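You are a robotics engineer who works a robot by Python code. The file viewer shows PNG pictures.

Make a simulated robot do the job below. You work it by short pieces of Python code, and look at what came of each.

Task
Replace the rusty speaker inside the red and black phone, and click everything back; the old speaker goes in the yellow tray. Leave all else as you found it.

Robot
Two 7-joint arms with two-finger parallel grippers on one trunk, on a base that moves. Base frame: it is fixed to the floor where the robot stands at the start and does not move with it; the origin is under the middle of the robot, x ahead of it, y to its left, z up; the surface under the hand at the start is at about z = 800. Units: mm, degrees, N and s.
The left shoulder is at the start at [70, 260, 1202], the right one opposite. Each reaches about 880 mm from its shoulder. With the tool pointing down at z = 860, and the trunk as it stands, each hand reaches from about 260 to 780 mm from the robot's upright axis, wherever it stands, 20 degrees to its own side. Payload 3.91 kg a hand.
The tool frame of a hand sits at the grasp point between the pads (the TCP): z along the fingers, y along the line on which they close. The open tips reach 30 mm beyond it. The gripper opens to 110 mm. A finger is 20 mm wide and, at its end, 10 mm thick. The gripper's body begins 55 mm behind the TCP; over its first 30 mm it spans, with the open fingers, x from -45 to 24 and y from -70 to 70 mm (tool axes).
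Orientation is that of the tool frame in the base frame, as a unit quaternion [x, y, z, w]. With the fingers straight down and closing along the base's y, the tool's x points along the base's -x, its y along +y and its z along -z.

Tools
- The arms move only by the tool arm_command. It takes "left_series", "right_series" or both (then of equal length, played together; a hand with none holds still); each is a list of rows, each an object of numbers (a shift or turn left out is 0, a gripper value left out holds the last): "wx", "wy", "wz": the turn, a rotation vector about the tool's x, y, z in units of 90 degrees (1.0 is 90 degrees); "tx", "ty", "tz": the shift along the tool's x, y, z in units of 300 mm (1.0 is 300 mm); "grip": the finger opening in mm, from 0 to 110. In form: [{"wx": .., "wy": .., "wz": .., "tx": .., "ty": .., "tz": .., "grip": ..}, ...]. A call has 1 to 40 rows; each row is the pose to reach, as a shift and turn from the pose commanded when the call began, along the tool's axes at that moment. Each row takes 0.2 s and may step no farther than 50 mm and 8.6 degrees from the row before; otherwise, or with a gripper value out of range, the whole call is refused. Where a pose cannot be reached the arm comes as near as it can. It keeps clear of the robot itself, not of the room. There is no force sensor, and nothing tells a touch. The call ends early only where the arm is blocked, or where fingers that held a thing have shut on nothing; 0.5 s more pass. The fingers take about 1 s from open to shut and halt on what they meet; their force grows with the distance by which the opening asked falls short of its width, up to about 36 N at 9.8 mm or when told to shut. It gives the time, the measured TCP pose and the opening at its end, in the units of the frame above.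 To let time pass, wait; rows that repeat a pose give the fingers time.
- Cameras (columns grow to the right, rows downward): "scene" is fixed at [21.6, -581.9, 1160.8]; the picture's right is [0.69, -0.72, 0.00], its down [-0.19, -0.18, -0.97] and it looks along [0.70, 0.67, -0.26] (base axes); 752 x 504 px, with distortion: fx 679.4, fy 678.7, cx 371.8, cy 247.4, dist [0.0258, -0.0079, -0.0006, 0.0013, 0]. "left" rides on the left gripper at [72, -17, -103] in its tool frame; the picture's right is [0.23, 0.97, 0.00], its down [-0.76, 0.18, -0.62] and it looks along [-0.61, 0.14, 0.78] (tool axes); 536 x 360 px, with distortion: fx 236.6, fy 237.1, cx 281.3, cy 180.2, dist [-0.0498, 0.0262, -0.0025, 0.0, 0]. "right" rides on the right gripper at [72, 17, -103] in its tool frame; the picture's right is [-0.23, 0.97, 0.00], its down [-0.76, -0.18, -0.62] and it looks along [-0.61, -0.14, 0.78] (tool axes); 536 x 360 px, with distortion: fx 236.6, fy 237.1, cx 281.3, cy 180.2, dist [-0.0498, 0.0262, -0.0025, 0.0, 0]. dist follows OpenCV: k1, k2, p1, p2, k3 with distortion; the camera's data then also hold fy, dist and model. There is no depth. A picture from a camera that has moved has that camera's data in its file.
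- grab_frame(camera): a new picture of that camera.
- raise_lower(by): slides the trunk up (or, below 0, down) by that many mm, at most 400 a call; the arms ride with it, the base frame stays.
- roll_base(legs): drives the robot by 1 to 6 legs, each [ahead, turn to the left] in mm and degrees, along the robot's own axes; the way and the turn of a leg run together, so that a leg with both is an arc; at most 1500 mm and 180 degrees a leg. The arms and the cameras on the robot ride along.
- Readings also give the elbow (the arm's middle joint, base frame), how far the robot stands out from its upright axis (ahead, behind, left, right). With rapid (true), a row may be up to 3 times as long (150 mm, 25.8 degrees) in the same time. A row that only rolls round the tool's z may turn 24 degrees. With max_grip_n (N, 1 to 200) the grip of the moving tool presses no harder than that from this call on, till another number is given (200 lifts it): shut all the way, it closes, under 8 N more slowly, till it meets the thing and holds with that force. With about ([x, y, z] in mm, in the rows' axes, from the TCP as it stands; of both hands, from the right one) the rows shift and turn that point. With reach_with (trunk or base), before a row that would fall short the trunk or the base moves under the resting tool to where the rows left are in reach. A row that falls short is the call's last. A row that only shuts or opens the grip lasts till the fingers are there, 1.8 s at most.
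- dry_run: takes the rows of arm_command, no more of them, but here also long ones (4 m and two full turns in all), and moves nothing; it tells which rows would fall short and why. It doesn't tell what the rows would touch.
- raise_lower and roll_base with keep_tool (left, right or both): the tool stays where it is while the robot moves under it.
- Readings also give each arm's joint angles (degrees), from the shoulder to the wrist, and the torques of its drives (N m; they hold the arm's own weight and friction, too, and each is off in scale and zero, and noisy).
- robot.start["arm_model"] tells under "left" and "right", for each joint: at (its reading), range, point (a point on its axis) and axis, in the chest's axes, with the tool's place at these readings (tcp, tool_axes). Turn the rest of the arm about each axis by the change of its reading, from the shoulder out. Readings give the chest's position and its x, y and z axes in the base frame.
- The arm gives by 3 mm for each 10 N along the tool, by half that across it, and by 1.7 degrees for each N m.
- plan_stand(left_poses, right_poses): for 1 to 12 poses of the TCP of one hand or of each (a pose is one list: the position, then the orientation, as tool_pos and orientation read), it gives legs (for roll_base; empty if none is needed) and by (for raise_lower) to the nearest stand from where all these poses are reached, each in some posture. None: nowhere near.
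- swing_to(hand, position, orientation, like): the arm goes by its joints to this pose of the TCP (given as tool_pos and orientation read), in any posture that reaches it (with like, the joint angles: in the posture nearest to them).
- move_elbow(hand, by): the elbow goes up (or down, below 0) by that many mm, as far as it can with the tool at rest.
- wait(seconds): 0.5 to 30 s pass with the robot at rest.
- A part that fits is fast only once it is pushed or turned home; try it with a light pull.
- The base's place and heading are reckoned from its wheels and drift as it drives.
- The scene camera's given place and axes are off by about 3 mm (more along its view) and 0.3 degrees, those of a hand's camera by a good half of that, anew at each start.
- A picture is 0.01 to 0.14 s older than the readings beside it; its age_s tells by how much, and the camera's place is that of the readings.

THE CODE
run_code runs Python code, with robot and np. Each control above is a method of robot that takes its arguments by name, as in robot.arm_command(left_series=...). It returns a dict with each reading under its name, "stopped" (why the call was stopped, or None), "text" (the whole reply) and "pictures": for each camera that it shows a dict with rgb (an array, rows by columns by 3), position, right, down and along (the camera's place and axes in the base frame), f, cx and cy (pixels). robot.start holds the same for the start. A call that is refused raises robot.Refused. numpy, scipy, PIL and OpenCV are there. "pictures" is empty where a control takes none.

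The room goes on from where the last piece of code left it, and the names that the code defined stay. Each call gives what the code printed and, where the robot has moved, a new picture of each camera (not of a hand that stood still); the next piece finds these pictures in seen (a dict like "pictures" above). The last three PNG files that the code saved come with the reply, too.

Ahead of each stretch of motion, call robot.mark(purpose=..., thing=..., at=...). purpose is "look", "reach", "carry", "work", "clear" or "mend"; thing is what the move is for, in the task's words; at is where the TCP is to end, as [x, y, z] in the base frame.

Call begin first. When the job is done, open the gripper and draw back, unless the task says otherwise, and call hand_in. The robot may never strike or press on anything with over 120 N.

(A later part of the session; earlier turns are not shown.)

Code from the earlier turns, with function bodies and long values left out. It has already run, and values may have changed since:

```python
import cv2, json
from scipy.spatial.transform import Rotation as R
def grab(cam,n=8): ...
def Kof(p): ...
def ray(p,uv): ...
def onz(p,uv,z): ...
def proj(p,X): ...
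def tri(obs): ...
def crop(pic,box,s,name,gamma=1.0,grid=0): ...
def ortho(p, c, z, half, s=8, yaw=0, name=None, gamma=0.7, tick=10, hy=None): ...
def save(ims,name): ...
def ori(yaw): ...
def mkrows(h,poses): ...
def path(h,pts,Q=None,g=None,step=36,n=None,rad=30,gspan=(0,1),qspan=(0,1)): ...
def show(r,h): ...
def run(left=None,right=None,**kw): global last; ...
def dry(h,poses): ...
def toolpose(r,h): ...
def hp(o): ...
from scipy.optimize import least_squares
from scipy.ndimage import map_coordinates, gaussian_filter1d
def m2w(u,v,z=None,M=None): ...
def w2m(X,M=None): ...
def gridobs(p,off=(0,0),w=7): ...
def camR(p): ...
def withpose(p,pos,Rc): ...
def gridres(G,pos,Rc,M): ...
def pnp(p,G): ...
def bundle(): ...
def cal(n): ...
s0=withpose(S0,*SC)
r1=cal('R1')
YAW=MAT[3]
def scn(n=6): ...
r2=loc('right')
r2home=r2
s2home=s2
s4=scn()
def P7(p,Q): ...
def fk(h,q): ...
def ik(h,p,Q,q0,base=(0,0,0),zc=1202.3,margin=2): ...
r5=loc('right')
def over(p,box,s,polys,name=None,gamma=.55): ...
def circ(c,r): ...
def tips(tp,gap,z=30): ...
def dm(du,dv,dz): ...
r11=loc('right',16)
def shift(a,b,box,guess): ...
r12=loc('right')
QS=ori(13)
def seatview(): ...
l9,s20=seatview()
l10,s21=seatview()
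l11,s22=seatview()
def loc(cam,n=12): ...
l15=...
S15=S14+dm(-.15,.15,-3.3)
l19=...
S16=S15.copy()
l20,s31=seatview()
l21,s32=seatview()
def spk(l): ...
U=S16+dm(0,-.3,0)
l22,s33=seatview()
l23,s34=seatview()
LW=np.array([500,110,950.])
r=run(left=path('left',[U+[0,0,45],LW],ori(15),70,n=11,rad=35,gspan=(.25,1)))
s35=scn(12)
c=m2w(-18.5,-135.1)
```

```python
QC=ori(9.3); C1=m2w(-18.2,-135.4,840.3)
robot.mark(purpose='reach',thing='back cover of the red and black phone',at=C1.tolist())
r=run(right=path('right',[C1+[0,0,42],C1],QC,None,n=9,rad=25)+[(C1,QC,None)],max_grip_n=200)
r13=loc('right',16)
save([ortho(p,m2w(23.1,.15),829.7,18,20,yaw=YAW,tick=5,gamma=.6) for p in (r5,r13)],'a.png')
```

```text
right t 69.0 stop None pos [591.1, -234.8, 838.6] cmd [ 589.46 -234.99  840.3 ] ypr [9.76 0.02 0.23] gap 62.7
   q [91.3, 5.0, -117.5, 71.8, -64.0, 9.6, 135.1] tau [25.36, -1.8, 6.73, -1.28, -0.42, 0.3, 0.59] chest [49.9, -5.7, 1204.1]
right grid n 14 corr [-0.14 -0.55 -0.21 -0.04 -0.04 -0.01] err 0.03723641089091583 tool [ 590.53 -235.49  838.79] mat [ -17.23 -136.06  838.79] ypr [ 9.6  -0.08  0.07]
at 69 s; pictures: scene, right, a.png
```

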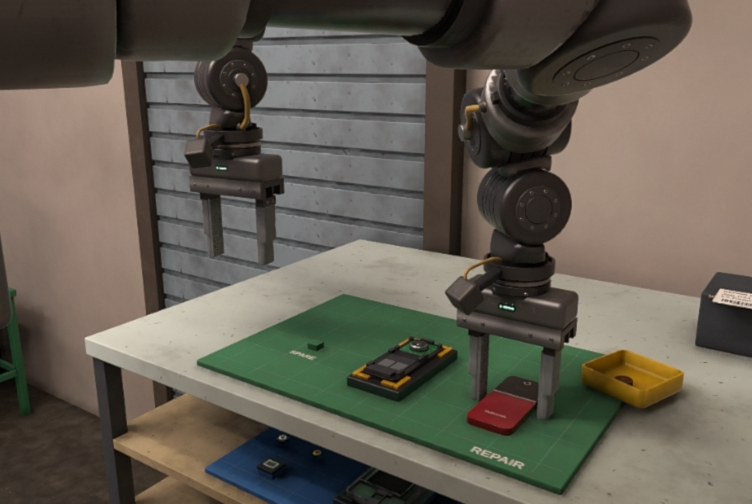

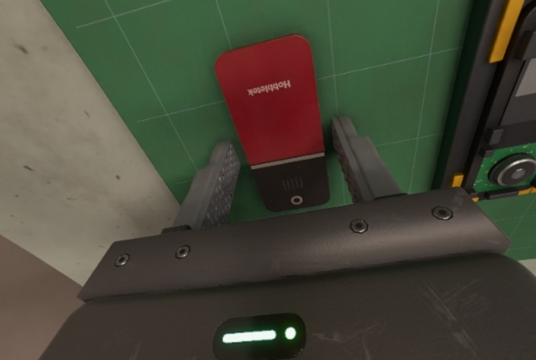

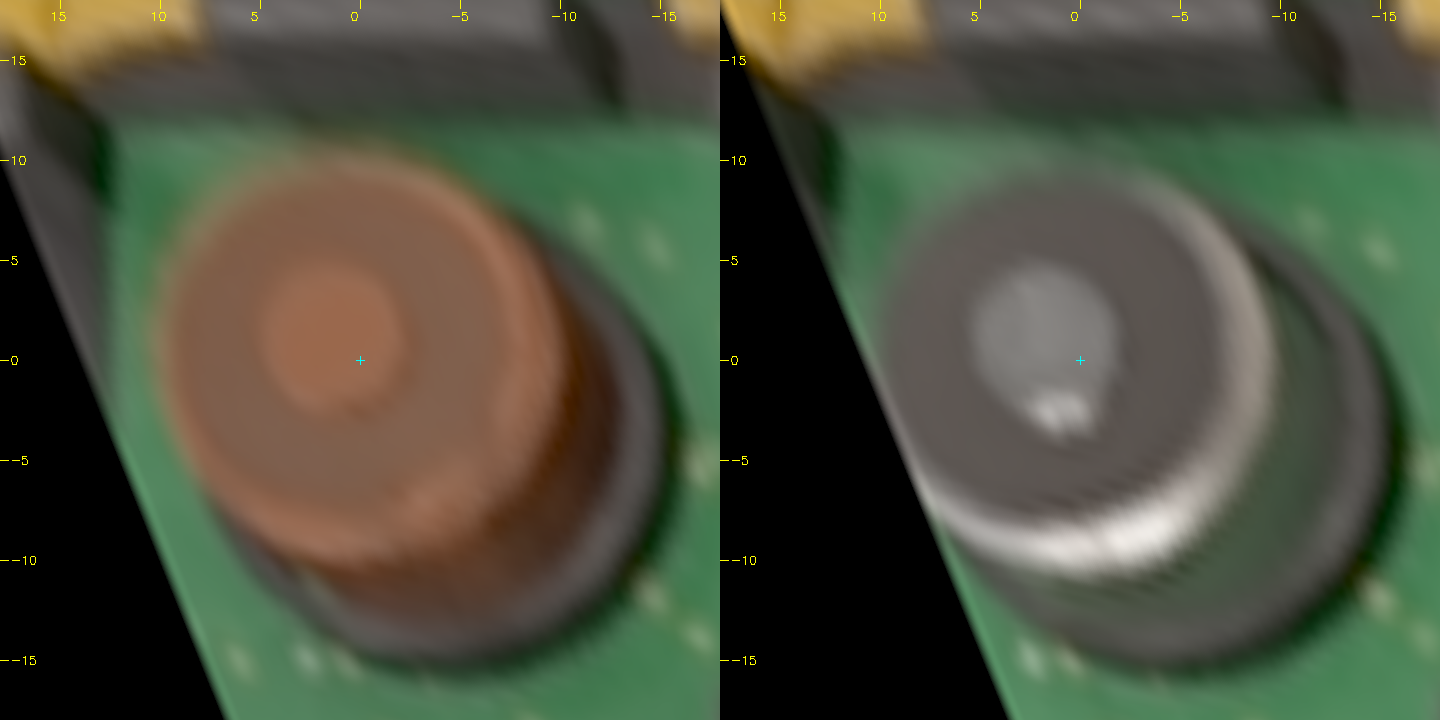

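```python
QC=ori(9.05); C2=C1+dm(-.6,.5,2.0)
robot.mark(purpose='reach',thing='back cover of the red and black phone',at=C2.tolist())
r=run(right=[(C2,QC,None),(C2,QC,0)])
r14=loc('right',16)
def coverpose(p,z0,c0):
    # fit the cover's top face (as seen at home) into picture p: shift, yaw, pitch about its centre
    U_,V_=np.meshgrid(np.arange(-60,44,.5),np.arange(-21,21.1,.5)); 
    m=((abs(U_+45.3)<5)&(abs(V_)<14))|(abs(U_-1.7)<4)|((U_>14)&(abs(V_)<9)); U_=U_[m];V_=V_[m]
    def smp(p,X):
        if 'g' not in p: p['g']=cv2.GaussianBlur(p['f32'][...,1],(0,0),.7).astype(float); p['g']-=cv2.GaussianBlur(p['g'],(0,0),3)
        q=proj(p,X);return map_coordinates(p['g'],[q[:,1],q[:,0]],order=1)
    T_=smp(r2home,m2w(U_,V_,832.6))
    def f(x):
        L=R.from_euler('zy',x[3:5],degrees=True).apply(np.c_[U_+10.3,V_,0*U_])+x[:3]
        return np.r_[smp(p,m2w(L[:,0],L[:,1],L[:,2]))*x[5]-T_,x[4]*20]
    s=least_squares(f,[c0[0],c0[1],z0,0,0,1]);print('cover u,v,z,yaw,pitch',s.x[:5],'rms',s.fun.std(),'(home -10.3 0 832.6)');return s.x
cp=coverpose(r14,814.8,(-18.5,-135.4))
C3=C2+dm(-10.3-cp[0],-cp[1],832.6+8.5-cp[2])
if 46<r['right_finger_gap']<50:
    robot.mark(purpose='carry',thing='back cover of the red and black phone',at=C3.tolist())
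    r=run(right=path('right',[C2+[0,0,50],C3+[0,0,24],C3],QC,n=12,rad=22))
    r15=loc('right',16);s36=scn();tm=w2m(r15['tool'][0])-w2m(r14['tool'][0])
    cp2=coverpose(r15,cp[2]+tm[2],cp[:2]+tm[:2])
    crop(s36,(335,300,470,410),9,'a.png',.6,10)
```

```text
right t 70.2 stop None pos [590.8, -234.7, 841.7] cmd [ 588.79 -234.59  842.3 ] ypr [9.29 0.02 0.23] gap 48.8
   q [91.5, 5.1, -117.2, 72.0, -64.4, 9.7, 135.5] tau [25.45, -2.35, 7.09, -1.99, -0.11, 0.25, 0.54] chest [49.9, -5.9, 1204.0]
right grid n 16 corr [-0.46 -0.11  0.04 -0.07 -0.01 -0.03] err 0.02085442476002493 tool [ 590.44 -235.3   841.91] mat [ -17.29 -135.86  841.91] ypr [ 9.24 -0.06  0.07]
cover u,v,z,yaw,pitch [ -18.91 -135.88  815.36    0.09    0.36] rms 1.9310406526617627 (home -10.3 0 832.6)
right t 73.1 stop None pos [578.7, -98.6, 866.7] cmd [575.96 -99.05 868.04] ypr [9.29 0.12 0.1 ] gap 48.8
   q [93.2, -10.0, -113.4, 68.9, -68.4, 11.5, 147.2] tau [23.52, -2.29, 6.41, -1.65, -0.02, 0.33, 0.58] chest [49.8, -5.8, 1201.6]
right grid n 54 corr [ 0.95 -0.82 -0.93  0.   -0.06 -0.03] err 0.07404141247962308 tool [577.13 -99.25 867.58] mat [ -9.06   0.59 867.58] ypr [9.25 0.06 0.1 ]
cover u,v,z,yaw,pitch [-10.71   0.59 840.97   0.1    0.41] rms 1.8333065870439222 (home -10.3 0 832.6)
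at 73 s; pictures: scene, right, a.png
```

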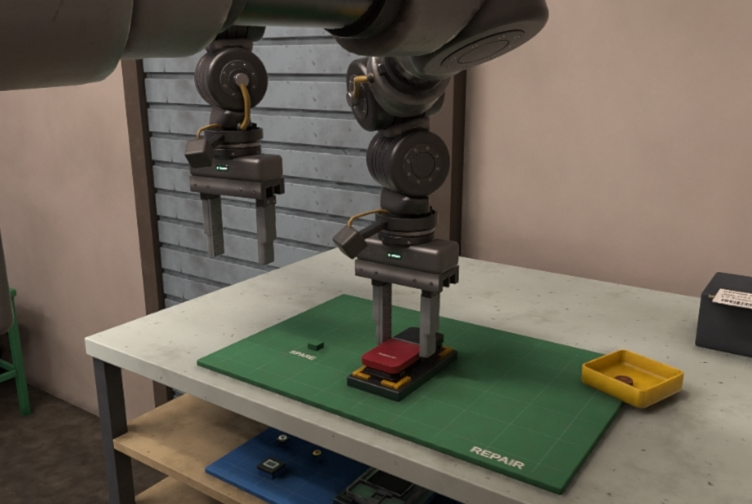

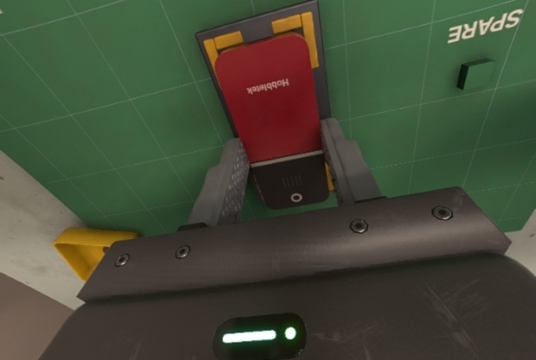

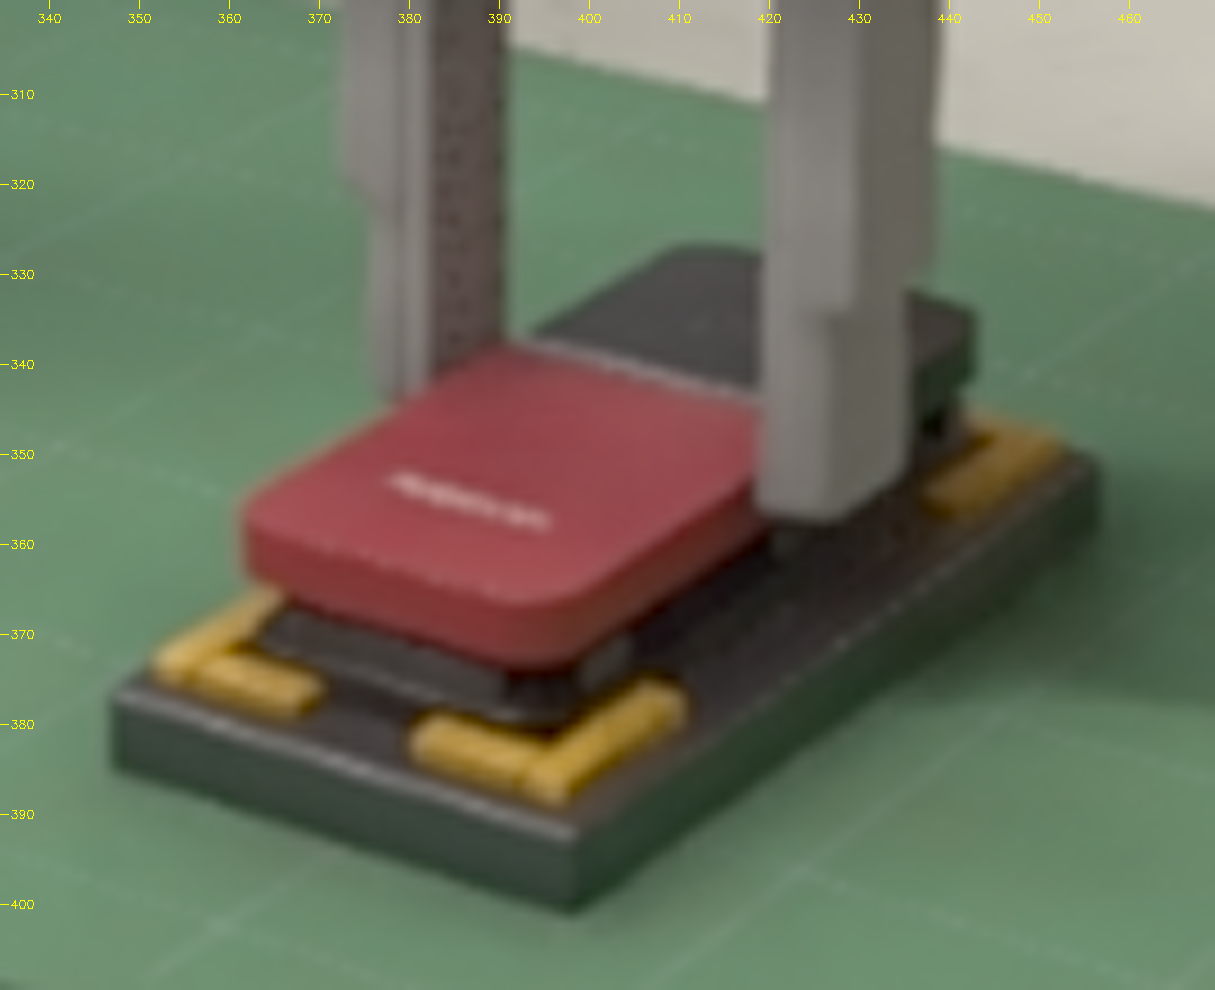

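```python
def covnow():
    p=loc('right',16);tm=w2m(p['tool'][0])-w2m(r14['tool'][0]);return p,coverpose(p,cp[2]+tm[2],cp[:2]+tm[:2])
C4=C3+dm(.3,-.5,-3)
robot.mark(purpose='carry',thing='back cover of the red and black phone',at=(C4-[0,0,5]).tolist())
r=run(right=path('right',[C4],n=3))
r16,c=covnow()
if abs(c[0]+10.4)<.35 and abs(c[1])<.3:
    r=run(right=path('right',[C4-[0,0,5]],n=4))
    r17,c=covnow()
s37=scn();crop(s37,(335,300,470,410),9,'a.png',.6,10);
```

```text
right t 74.0 stop None pos [578.8, -100.8, 863.5] cmd [576.33 -99.5  865.04] ypr [9.29 0.02 0.23] gap 48.8
   q [92.9, -9.9, -113.6, 68.7, -68.2, 11.3, 147.0] tau [23.76, -1.09, 7.12, -1.78, -0.11, 0.23, 0.55] chest [49.9, -6.2, 1201.4]
right grid n 54 corr [ 0.77  0.16 -0.54 -0.08  0.04  0.01] err 0.06672792526272475 tool [ 577.29 -100.17  865.3 ] mat [ -9.05  -0.34 865.3 ] ypr [9.24 0.04 0.1 ]
cover u,v,z,yaw,pitch [-10.68  -0.34 838.68   0.1    0.37] rms 1.8493165692723306 (home -10.3 0 832.6)
at 74 s; pictures: scene, a.png
```

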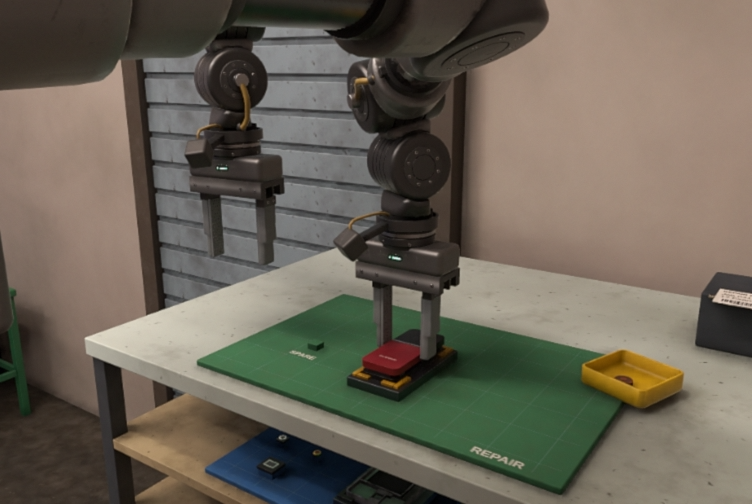

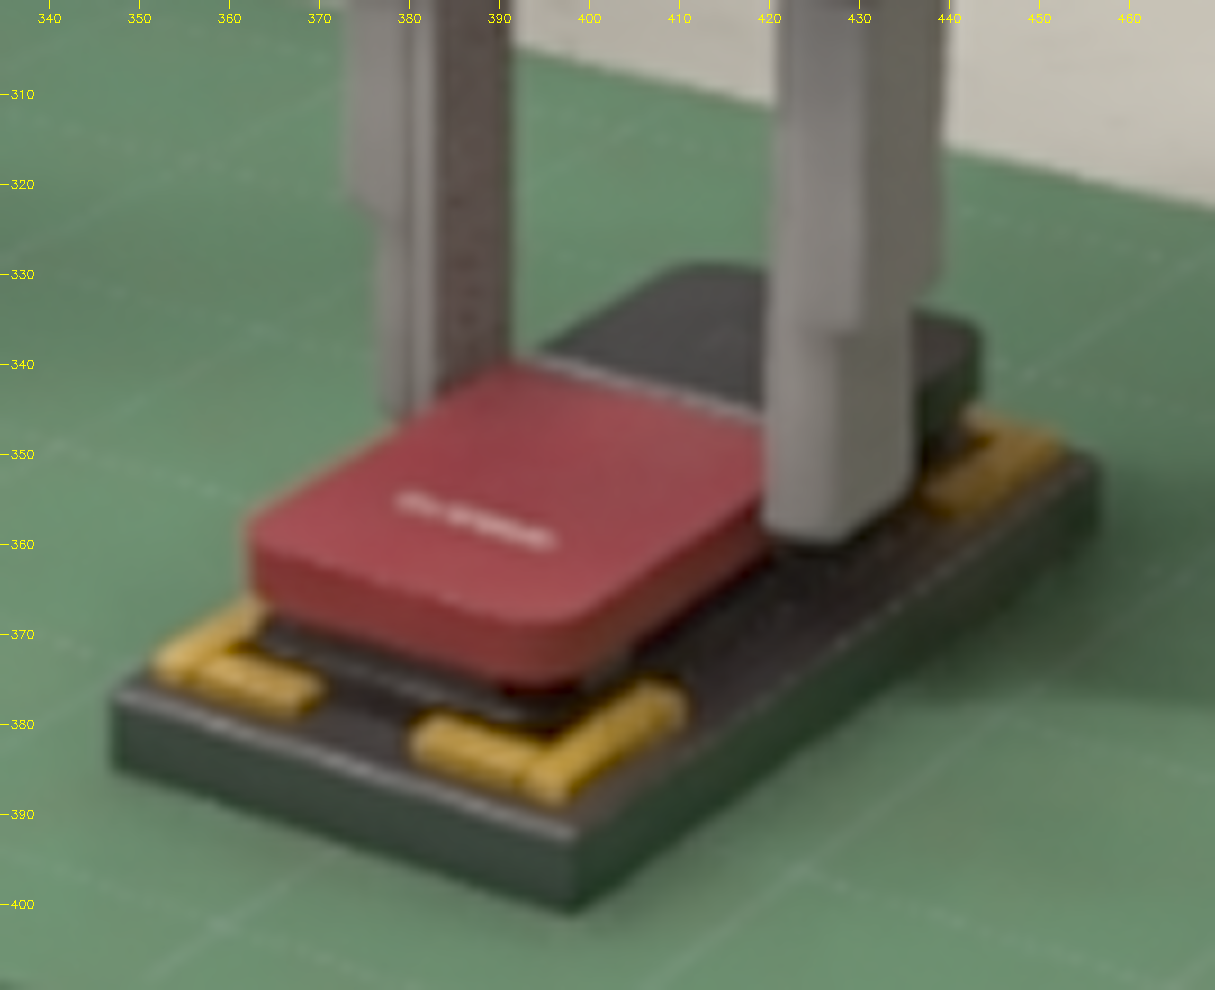

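```python
C5=C4+dm(.35,.25,-5.2)
robot.mark(purpose='carry',thing='back cover of the red and black phone',at=C5.tolist())
r=run(right=[(C5+[0,0,z],QC,None) for z in (4.8,3.8,2.5,1.2,0)])
r17,c=covnow()
s37=scn();crop(s37,(335,300,470,410),9,'a.png',.6,10);
```

```text
right t 75.0 stop None pos [579.0, -99.7, 859.7] cmd [576.64 -99.19 859.84] ypr [9.29 0.01 0.11] gap 48.8
   q [92.4, -10.2, -113.8, 68.1, -68.0, 11.1, 146.8] tau [22.1, -1.71, 7.25, -1.27, -0.04, 0.12, 0.58] chest [49.8, -6.2, 1201.5]
right grid n 54 corr [ 0.13 -1.09  0.24  0.04  0.02  0.04] err 0.06312131058593169 tool [577.58 -99.86 861.2 ] mat [ -8.71  -0.08 861.2 ] ypr [9.23 0.03 0.14]
cover u,v,z,yaw,pitch [-10.33  -0.06 834.56   0.09   0.34] rms 1.833120316117045 (home -10.3 0 832.6)
at 75 s; pictures: scene, right, a.png
```

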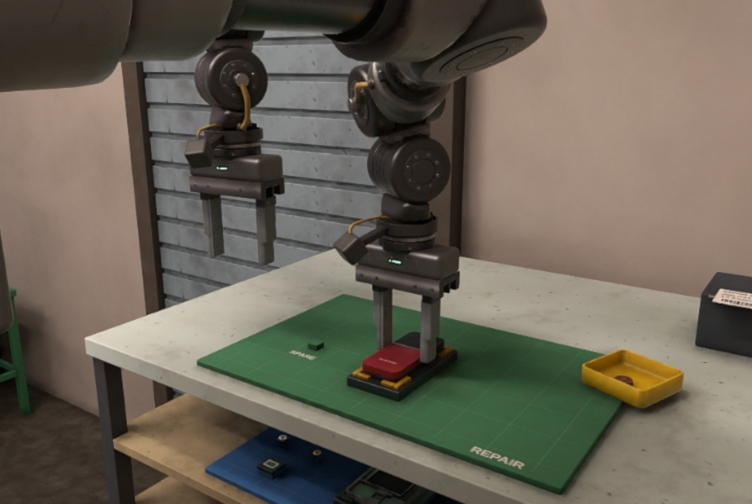

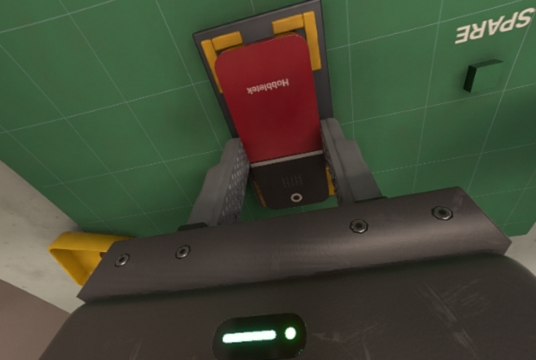

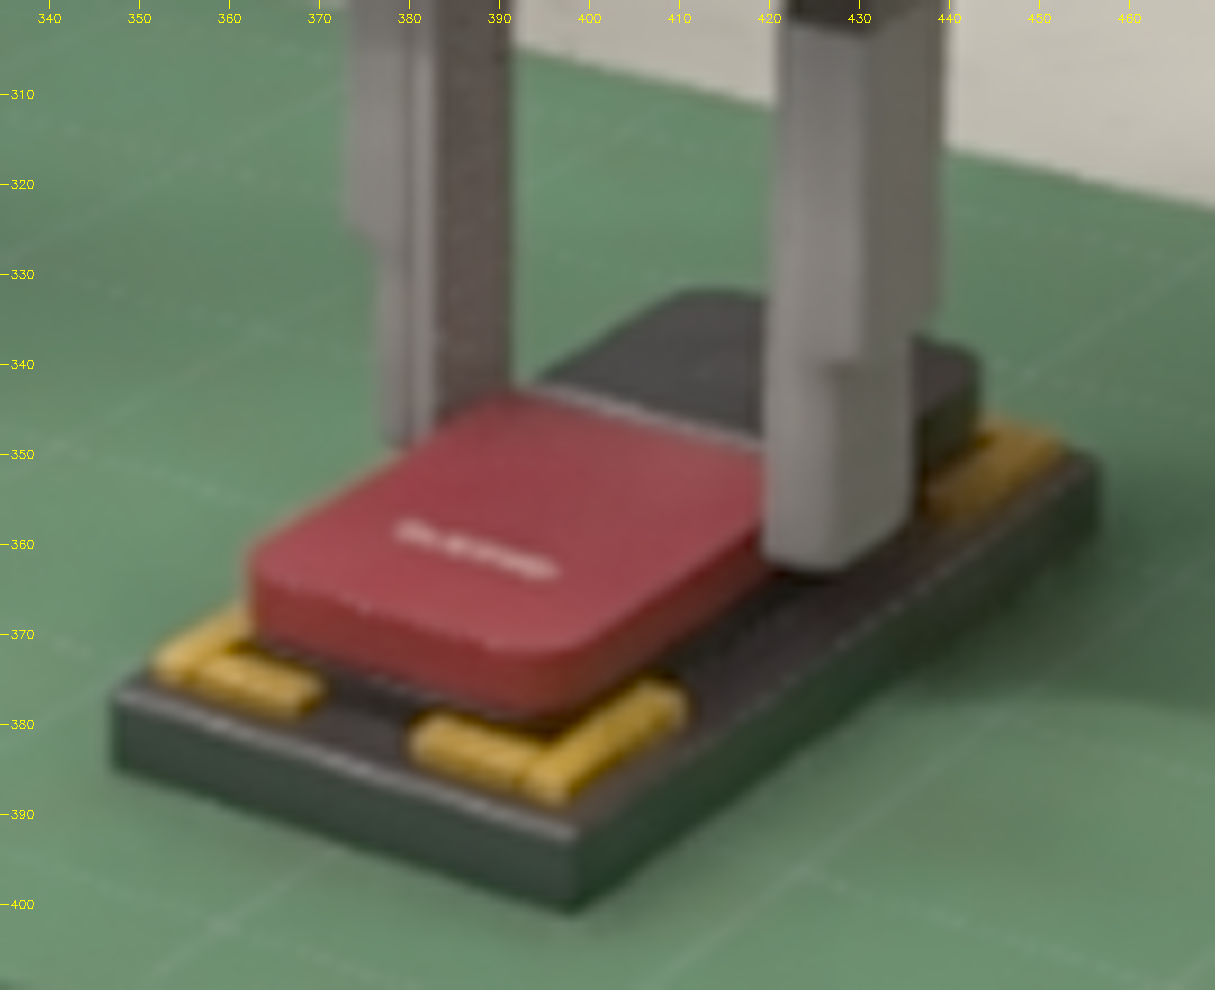

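```python
C6=C5+dm(-.1,0,-9.5)
robot.mark(purpose='work',thing='back cover of the red and black phone',at=C6.tolist())
r=run(right=path('right',[C6],n=6))
r18,c=covnow()
s38=scn(10);crop(s38,(335,300,470,410),9,'a.png',.6,10)
def covshift(s): print('logo',shift(s2home,s,(374,355,400,368),(0,0)),'far corner',shift(s2home,s,(398,329,417,338),(0,0)),'near corner',shift(s2home,s,(378,368,404,376),(0,0)))
covshift(s37);covshift(s38)
```

```text
right t 76.5 stop None pos [577.6, -99.8, 859.7] cmd [576.54 -99.21 850.34] ypr [ 9.29 -0.34  0.03] gap 48.8
   q [92.1, -10.3, -113.9, 67.8, -68.0, 10.6, 146.6] tau [12.55, -3.79, 3.06, -0.55, 0.58, 0.38, 0.5] chest [48.2, -5.8, 1202.6]
right grid n 50 corr [ 1.05 -0.87 -1.2  -0.03  0.04  0.08] err 0.06743802548824655 tool [577.07 -99.77 859.72] mat [ -9.2    0.09 859.72] ypr [ 9.14 -0.41  0.08]
cover u,v,z,yaw,pitch [-10.23  -0.05 832.39   0.08  -0.08] rms 1.641232569386919 (home -10.3 0 832.6)
logo [ 0.21 -1.21] far corner [ 0.64 -1.  ] near corner [-0.1  -1.21]
logo [-0.08 -0.09] far corner [0.5 0. ] near corner [-0.17 -0.11]
at 77 s; pictures: scene, a.png
```

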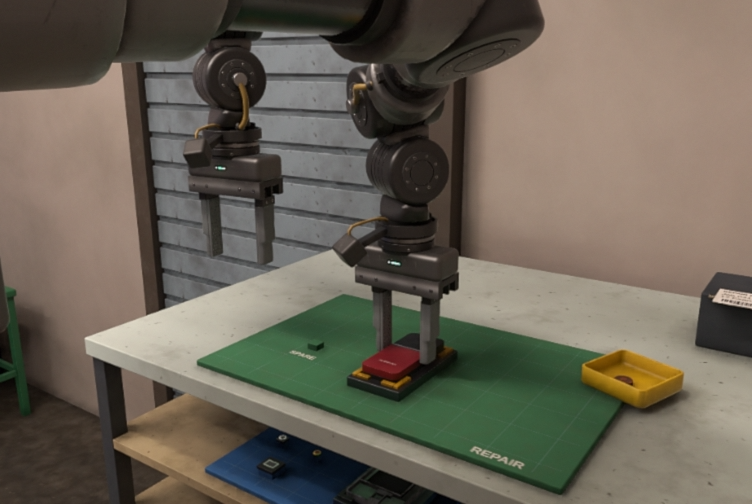

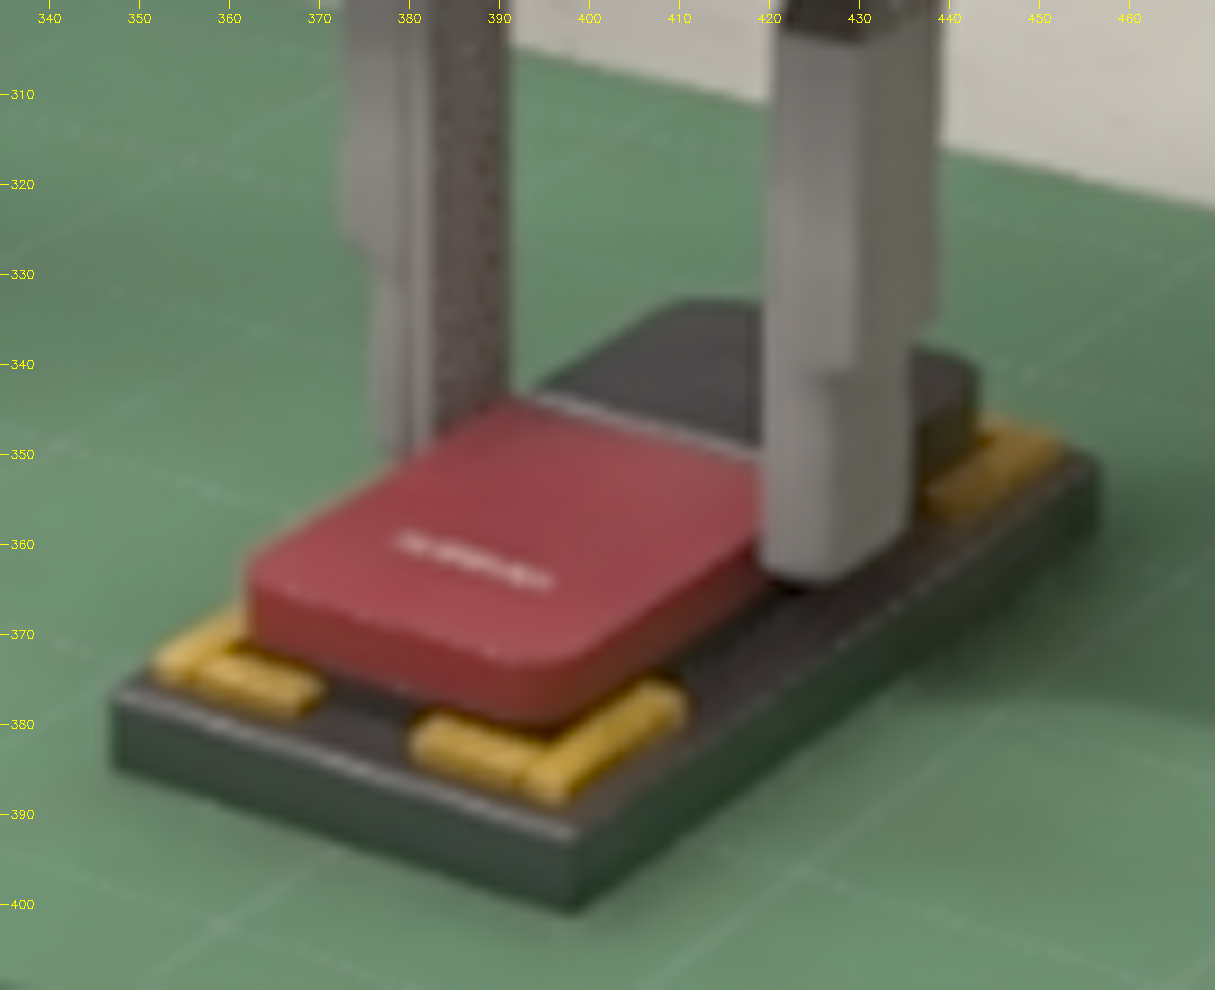

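```python
C7=C6.copy();C7[2]=861.7
robot.mark(purpose='work',thing='back cover of the red and black phone',at=C7.tolist())
r=run(right=path('right',[C7],n=7))
r19,c=covnow()
s39=scn(10);covshift(s39)
```

```text
right t 78.0 stop None pos [577.7, -99.8, 859.7] cmd [576.54 -99.21 861.7 ] ypr [ 9.18 -0.22  0.13] gap 48.8
   q [92.2, -10.0, -113.4, 68.5, -68.2, 10.4, 146.9] tau [25.43, -1.4, 7.41, -2.95, -0.08, 0.23, 0.42] chest [49.5, -5.5, 1202.6]
right grid n 51 corr [ 1.23 -0.44 -1.75  0.01 -0.11 -0.02] err 0.07112206761935976 tool [577.16 -99.78 859.74] mat [ -9.11   0.07 859.74] ypr [ 9.14 -0.31  0.12]
cover u,v,z,yaw,pitch [-10.2   -0.05 832.44   0.07   0.  ] rms 1.6952965041829595 (home -10.3 0 832.6)
logo [ 0.05 -0.18] far corner [0.48 0.  ] near corner [-0.14 -0.16]
at 78 s; pictures: scene
```

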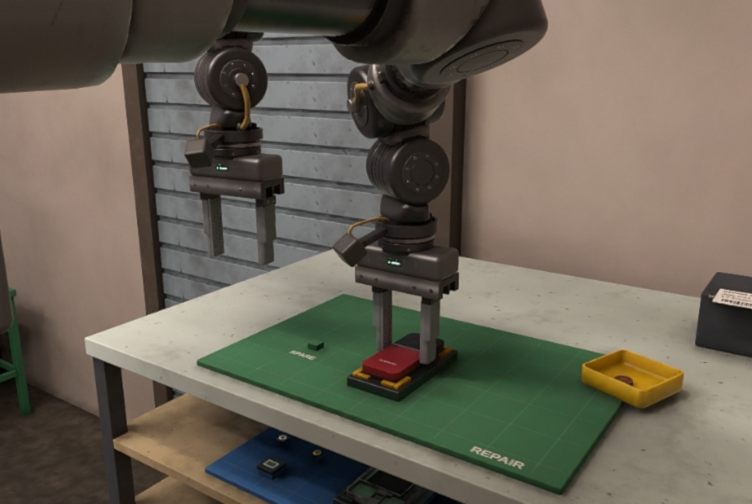

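```python
C7=C7+[0,0,.8]
robot.mark(purpose='work',thing='back cover of the red and black phone',at=C7.tolist())
r=run(right=path('right',[C7],n=2))
r20,c=covnow()
s40=scn(10);covshift(s40)
```

```text
right t 78.6 stop None pos [578.9, -99.3, 860.9] cmd [576.54 -99.21 862.5 ] ypr [ 9.4   0.11 -0.01] gap 48.8
   q [92.3, -10.1, -113.4, 68.1, -68.4, 10.9, 146.6] tau [23.91, -1.72, 7.41, -1.79, -0.1, 0.31, 0.52] chest [49.3, -5.3, 1202.9]
right grid n 56 corr [ 1.74 -1.09 -0.53  0.1  -0.04  0.  ] err 0.06425374212836348 tool [577.73 -99.62 861.78] mat [ -8.53   0.13 861.78] ypr [9.23 0.06 0.11]
cover u,v,z,yaw,pitch [ -9.78   0.04 834.44   0.18   0.24] rms 1.6814469836818358 (home -10.3 0 832.6)
logo [-0.05 -2.15] far corner [ 0.77 -1.93] near corner [ 0.28 -2.3 ]
at 79 s; pictures: scene
```

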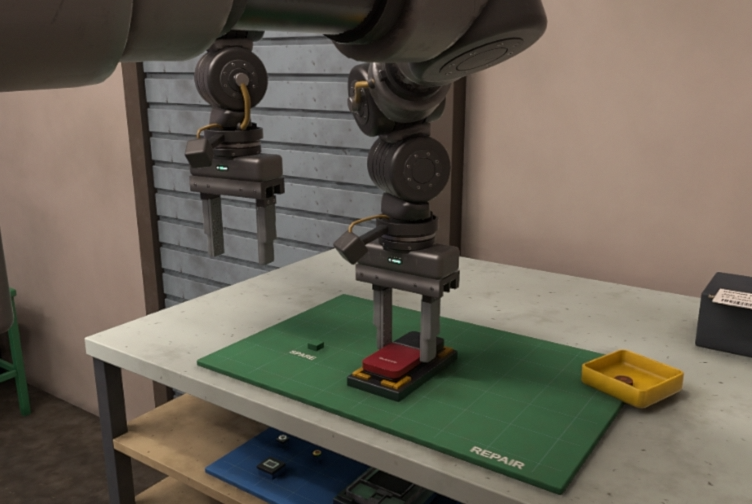

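```python
robot.mark(purpose='work',thing='back cover of the red and black phone',at=C6.tolist())
C8=C7+dm(-.2,0,0)
r=run(right=[(C8+[0,0,z],QC,None) for z in (.8,1.5,1.5,.4,-1,-2.4)])
r21,c=covnow();s41=scn(10);covshift(s41)
if c[2]<835.2:
    r=run(right=path('right',[C6],n=6))
    r22,c=covnow();s42=scn(10);covshift(s42)
    C9=C6.copy();C9[2]=861.3
    robot.mark(purpose='work',thing='back cover of the red and black phone',at=C9.tolist())
    r=run(right=path('right',[C9],n=7))
    r23,c=covnow();s43=scn(10);covshift(s43)
```

```text
right t 79.9 stop None pos [578.8, -97.6, 860.9] cmd [576.34 -99.24 860.1 ] ypr [9.18 0.02 0.23] gap 48.8
   q [92.2, -10.2, -113.4, 67.9, -68.5, 10.8, 146.5] tau [23.65, -1.64, 7.45, -1.73, 0.09, 0.22, 0.58] chest [49.3, -5.5, 1202.9]
right grid n 56 corr [-0.35 -0.37 -0.31  0.04  0.12 -0.05] err 0.06998688258861928 tool [577.66 -99.38 861.12] mat [ -8.56   0.38 861.12] ypr [9.19 0.05 0.09]
cover u,v,z,yaw,pitch [ -9.76   0.26 833.68   0.16   0.12] rms 1.7353904325744094 (home -10.3 0 832.6)
logo [ 0.11 -1.4 ] far corner [ 0.56 -1.  ] near corner [-0.07 -1.49]
right t 81.6 stop None pos [578.4, -99.9, 858.8] cmd [576.54 -99.21 850.34] ypr [ 9.06 -0.1   0.24] gap 48.8
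   q [91.8, -10.3, -113.4, 67.4, -68.4, 10.6, 146.2] tau [12.86, -3.46, 2.99, -0.19, 0.62, 0.53, 0.69] chest [47.0, -5.8, 1203.5]
right grid n 50 corr [-0.05  0.55  0.36  0.02 -0.04  0.05] err 0.06979191823559332 tool [577.18 -99.76 859.68] mat [ -9.09   0.08 859.68] ypr [ 9.1  -0.25  0.1 ]
cover u,v,z,yaw,pitch [-10.13  -0.08 832.21   0.06  -0.2 ] rms 1.7444379081965935 (home -10.3 0 832.6)
logo [-0.04 -0.14] far corner [0.48 0.  ] near corner [-0.22 -0.13]
right t 83.1 stop None pos [578.6, -100.0, 858.9] cmd [576.54 -99.21 861.3 ] ypr [9.18 0.12 0.11] gap 48.8
   q [91.9, -10.1, -113.1, 67.7, -68.7, 10.7, 146.3] tau [24.73, -1.54, 8.4, -2.56, -0.24, 0.34, 0.53] chest [48.6, -5.9, 1201.1]
right grid n 51 corr [ 0.57 -1.8  -1.33 -0.02 -0.06  0.03] err 0.06324477155270314 tool [577.43 -99.83 859.83] mat [ -8.85  -0.03 859.83] ypr [9.16 0.18 0.16]
cover u,v,z,yaw,pitch [ -9.97  -0.17 832.05   0.17  -0.16] rms 1.6895738686744426 (home -10.3 0 832.6)
logo [ 0.17 -0.41] far corner [0.41 0.  ] near corner [ 0.04 -0.5 ]
at 83 s; pictures: scene
```

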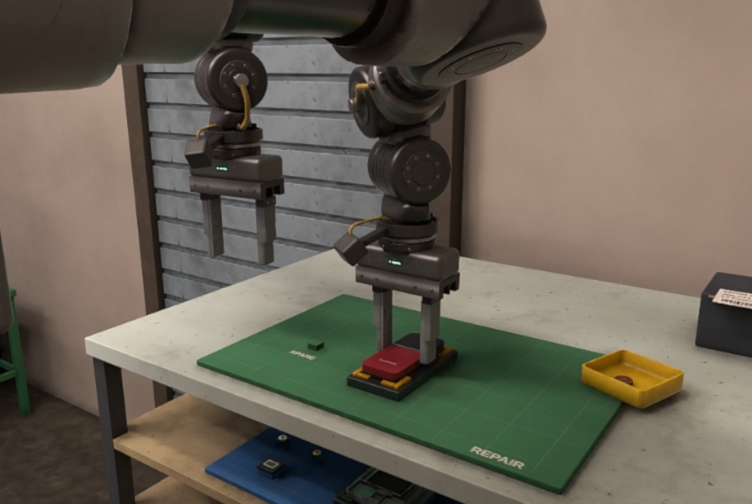

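```python
def shift(a,b,box,guess):
    x0,y0,x1,y1=box; yy,xx=np.mgrid[y0:y1,x0:x1]
    A=cv2.GaussianBlur(a['f32'],(0,0),1.2)[y0:y1,x0:x1,1].astype(float); Bm=cv2.GaussianBlur(b['f32'],(0,0),1.2)[y0-25:y1+25,x0-25:x1+25,1].astype(float)
    s=least_squares(lambda x:(map_coordinates(Bm,[yy-y0+25+x[1],xx-x0+25+x[0]],order=3)*x[2]+x[3]-A).ravel(),[*guess,1,0],loss='soft_l1',f_scale=3);return s.x[:2]
for s in (s37,s38,s39,s40,s41,s42,s43): covshift(s)
C9=C9+[0,0,.4]
robot.mark(purpose='work',thing='back cover of the red and black phone',at=C9.tolist())
r=run(right=[(C9,QC,None)])
r24,c=covnow();s44=scn(10);covshift(s44)
```

```text
logo [ 0.21 -1.19] far corner [ 0.66 -1.23] near corner [-0.32 -1.22]
logo [-0.02 -0.04] far corner [ 0.34 -0.18] near corner [-0.25 -0.1 ]
logo [ 0.03 -0.17] far corner [ 0.32 -0.19] near corner [-0.35 -0.15]
logo [ 0.2  -2.07] far corner [ 0.71 -1.92] near corner [-0.04 -2.27]
logo [ 0.09 -1.38] far corner [ 0.41 -1.19] near corner [-0.28 -1.52]
logo [-0.02 -0.11] far corner [ 0.3  -0.16] near corner [-0.36 -0.12]
logo [ 0.21 -0.39] far corner [ 0.26 -0.18] near corner [-0.2  -0.52]
right t 83.4 stop None pos [578.6, -100.0, 858.9] cmd [576.54 -99.21 861.7 ] ypr [9.18 0.24 0.1 ] gap 48.8
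   q [91.9, -10.1, -113.1, 67.7, -68.8, 10.8, 146.2] tau [26.66, -1.05, 8.35, -2.17, -0.21, 0.41, 0.61] chest [48.7, -5.9, 1201.1]
right grid n 51 corr [ 0.6  -1.74 -1.23 -0.02 -0.06  0.03] err 0.05960279326674506 tool [577.47 -99.85 859.85] mat [ -8.82  -0.05 859.85] ypr [9.17 0.23 0.16]
cover u,v,z,yaw,pitch [ -9.95  -0.19 832.04   0.19  -0.15] rms 1.686860687925248 (home -10.3 0 832.6)
logo [ 0.23 -0.44] far corner [ 0.27 -0.18] near corner [-0.09 -0.59]
at 83 s; pictures: scene
```

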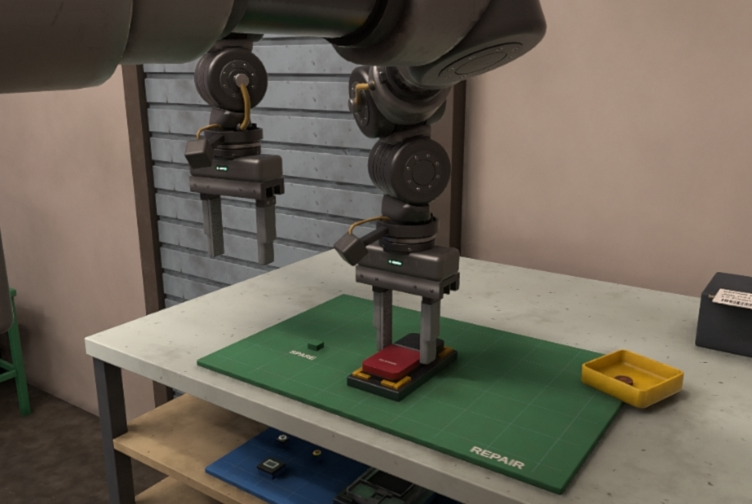

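```python
def force(r):
    d=np.array(r['right_joint torques'])[:4]-[23.7,-1.6,7.2,-1.75]; k=np.array([11,2,4.2,-1.4]); print('pull N ~',round(float(d@k/(k@k)*26),1))
C10=C6+dm(-.3,0,-1)
robot.mark(purpose='work',thing='back cover of the red and black phone',at=C10.tolist())
r=run(right=path('right',[C10],n=6));force(r)
r25,c=covnow();s45=scn(10);covshift(s45)
C11=C10.copy();C11[2]=860.8
robot.mark(purpose='work',thing='back cover of the red and black phone',at=C11.tolist())
r=run(right=path('right',[C11],n=9));force(r)
r26,c=covnow();s46=scn(10);covshift(s46)
```

```text
right t 85.0 stop None pos [578.4, -100.0, 858.7] cmd [576.24 -99.26 849.34] ypr [9.18 0.02 0.23] gap 48.8
   q [91.6, -10.2, -113.1, 67.1, -68.7, 10.4, 145.8] tau [14.41, -2.68, 3.06, -1.19, 0.33, 0.03, 0.55] chest [45.9, -6.0, 1202.1]
pull N ~ -22.0
right grid n 52 corr [ 1.27 -0.62 -0.76 -0.03 -0.04  0.03] err 0.06079370044914542 tool [577.25 -99.82 859.64] mat [ -9.03   0.01 859.64] ypr [ 9.14 -0.17  0.2 ]
cover u,v,z,yaw,pitch [-10.1   -0.11 832.18   0.13  -0.18] rms 1.7863900678796985 (home -10.3 0 832.6)
logo [ 0.04 -0.09] far corner [ 0.35 -0.17] near corner [-0.32 -0.12]
right t 86.8 stop None pos [578.4, -100.0, 858.7] cmd [576.24 -99.26 860.8 ] ypr [9.18 0.02 0.23] gap 48.8
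   q [91.7, -9.8, -112.7, 68.1, -68.9, 10.0, 146.4] tau [24.94, -1.68, 7.56, -1.21, -0.48, 0.53, 0.56] chest [50.0, -6.3, 1201.8]
pull N ~ 2.6
right grid n 52 corr [ 1.22 -0.54 -0.74 -0.08 -0.06  0.02] err 0.062318307307822965 tool [577.28 -99.78 859.67] mat [ -9.     0.05 859.67] ypr [ 9.12 -0.1   0.19]
cover u,v,z,yaw,pitch [-10.18  -0.05 832.41   0.07  -0.  ] rms 1.6547786343999484 (home -10.3 0 832.6)
logo [ 0.03 -0.17] far corner [ 0.29 -0.16] near corner [-0.42 -0.17]
at 87 s; pictures: scene
```

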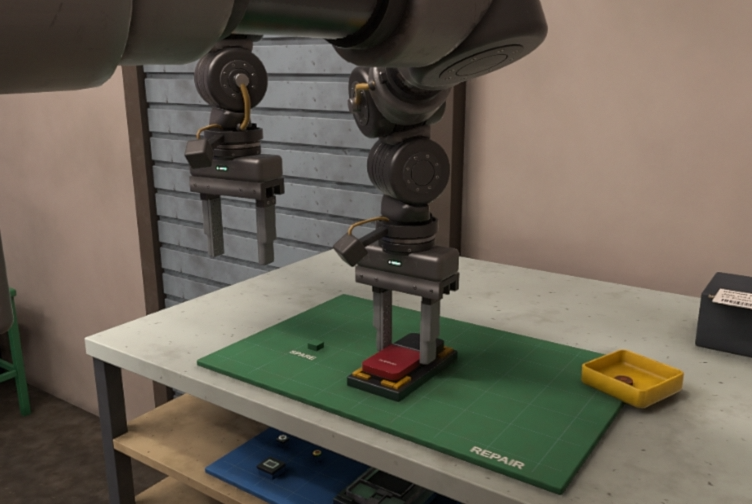

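```python
E=np.array([560,-200,950.])
robot.mark(purpose='clear',thing='back cover of the red and black phone',at=E.tolist())
r=run(right=[(C11,QC,66)]+path('right',[C11+[0,0,55],E],QC,110,n=8,rad=35,gspan=(.1,1)))
r27=loc('right',16);c=coverpose(r27,832.6,(-10.3,0));s47=scn(12);covshift(s47);covshift(s0)
save([crop(s,(335,320,470,410),6,None,.6,10) for s in (s0,s47)],'a.png')
save([ortho(p,m2w(-10,0),832.6,72,5,yaw=YAW,hy=42) for p in (r1,r27)]+[crop(s47,(570,320,690,440),6,None,.8,10)],'b.png')
```

```text
right t 89.8 stop None pos [559.9, -200.6, 949.9] cmd [ 560. -200.  950.] ypr [9.06 0.16 0.56] gap 109.7
   q [104.3, 6.1, -112.4, 87.4, -69.3, 15.5, 148.2] tau [24.08, -1.71, 7.96, -2.68, -0.22, 0.34, 0.51] chest [48.8, -5.3, 1201.5]
right grid n 89 corr [ 0.42 -0.31 -0.86  0.09 -0.08  0.03] err 0.09326956117531461 tool [ 559.91 -200.94  950.03] mat [-42.04 -97.13 950.03] ypr [9.11 0.05 0.59]
cover u,v,z,yaw,pitch [-11.24  -0.54 834.53   0.5    1.33] rms 10.214788311702668 (home -10.3 0 832.6)
logo [-0.17 -0.23] far corner [ 0.11 -0.04] near corner [-0.12 -0.21]
logo [-0.08 -0.21] far corner [-0.15  0.08] near corner [ 0.03 -0.22]
at 90 s; pictures: scene, right, a.png, b.png
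```

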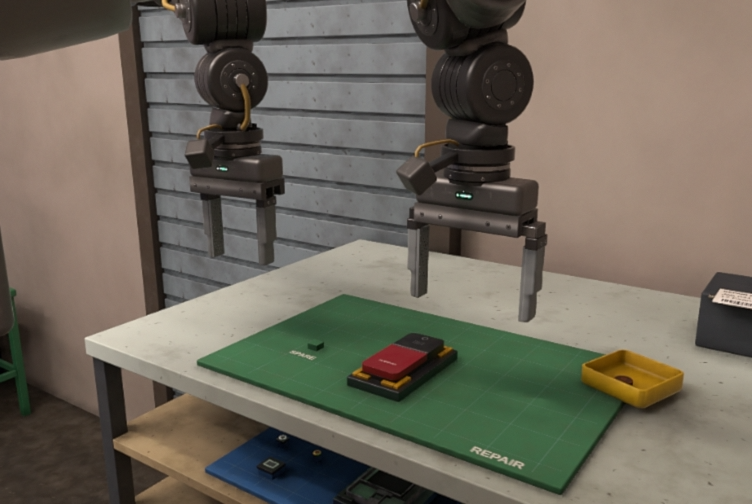

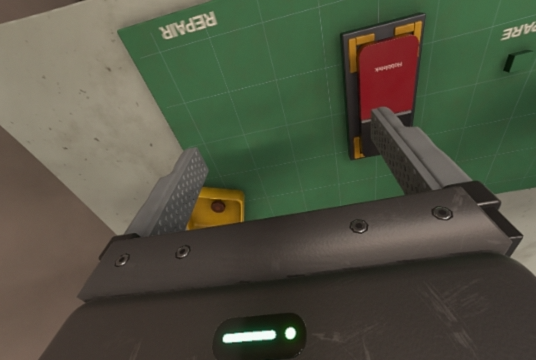

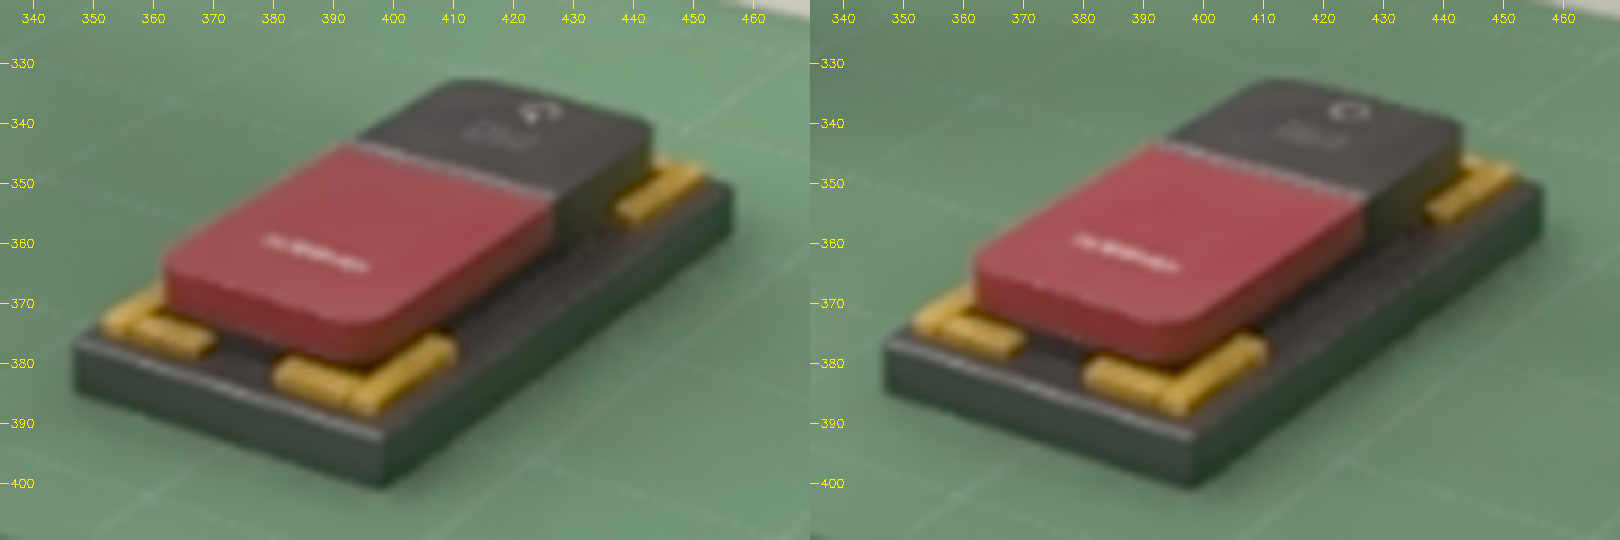

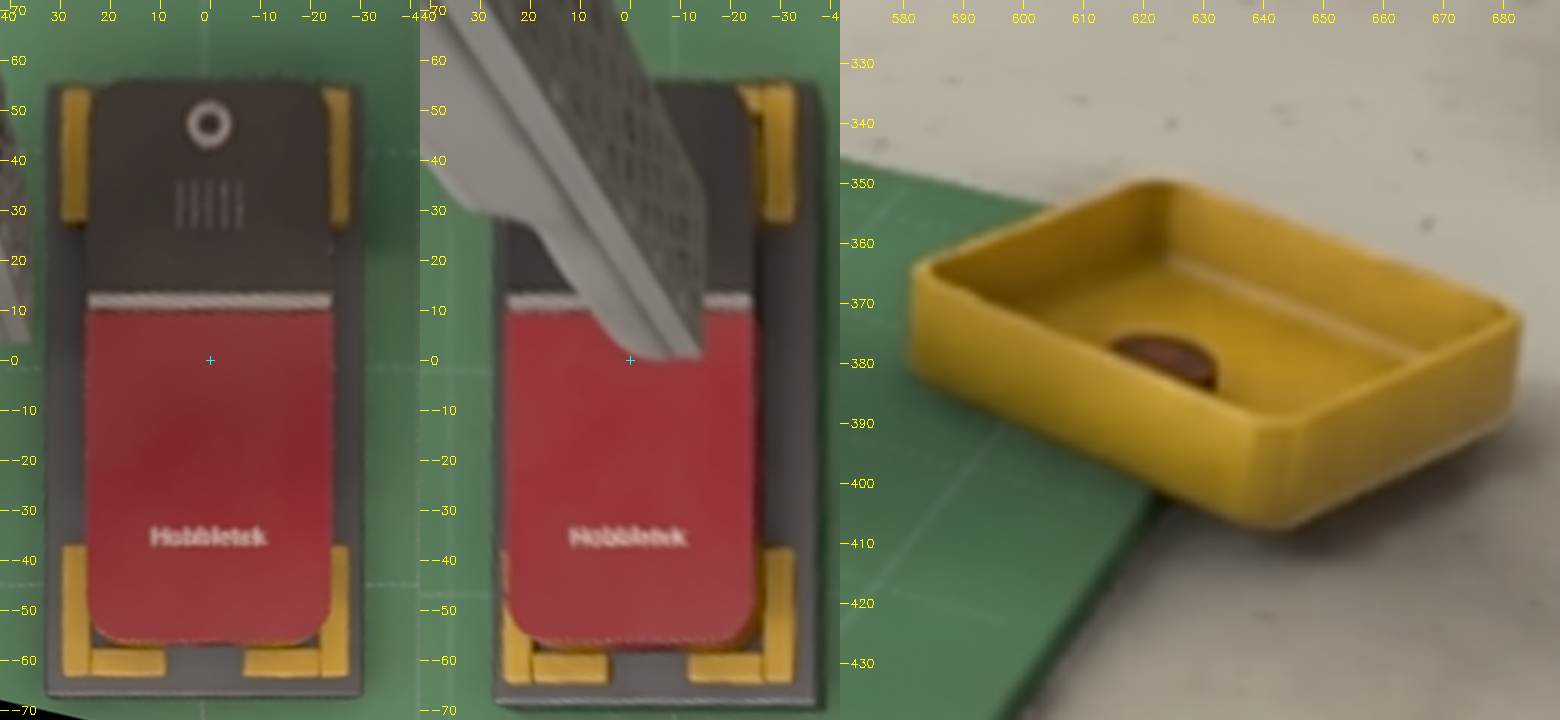

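Request:
hand_in()

```text
Handed in.
```

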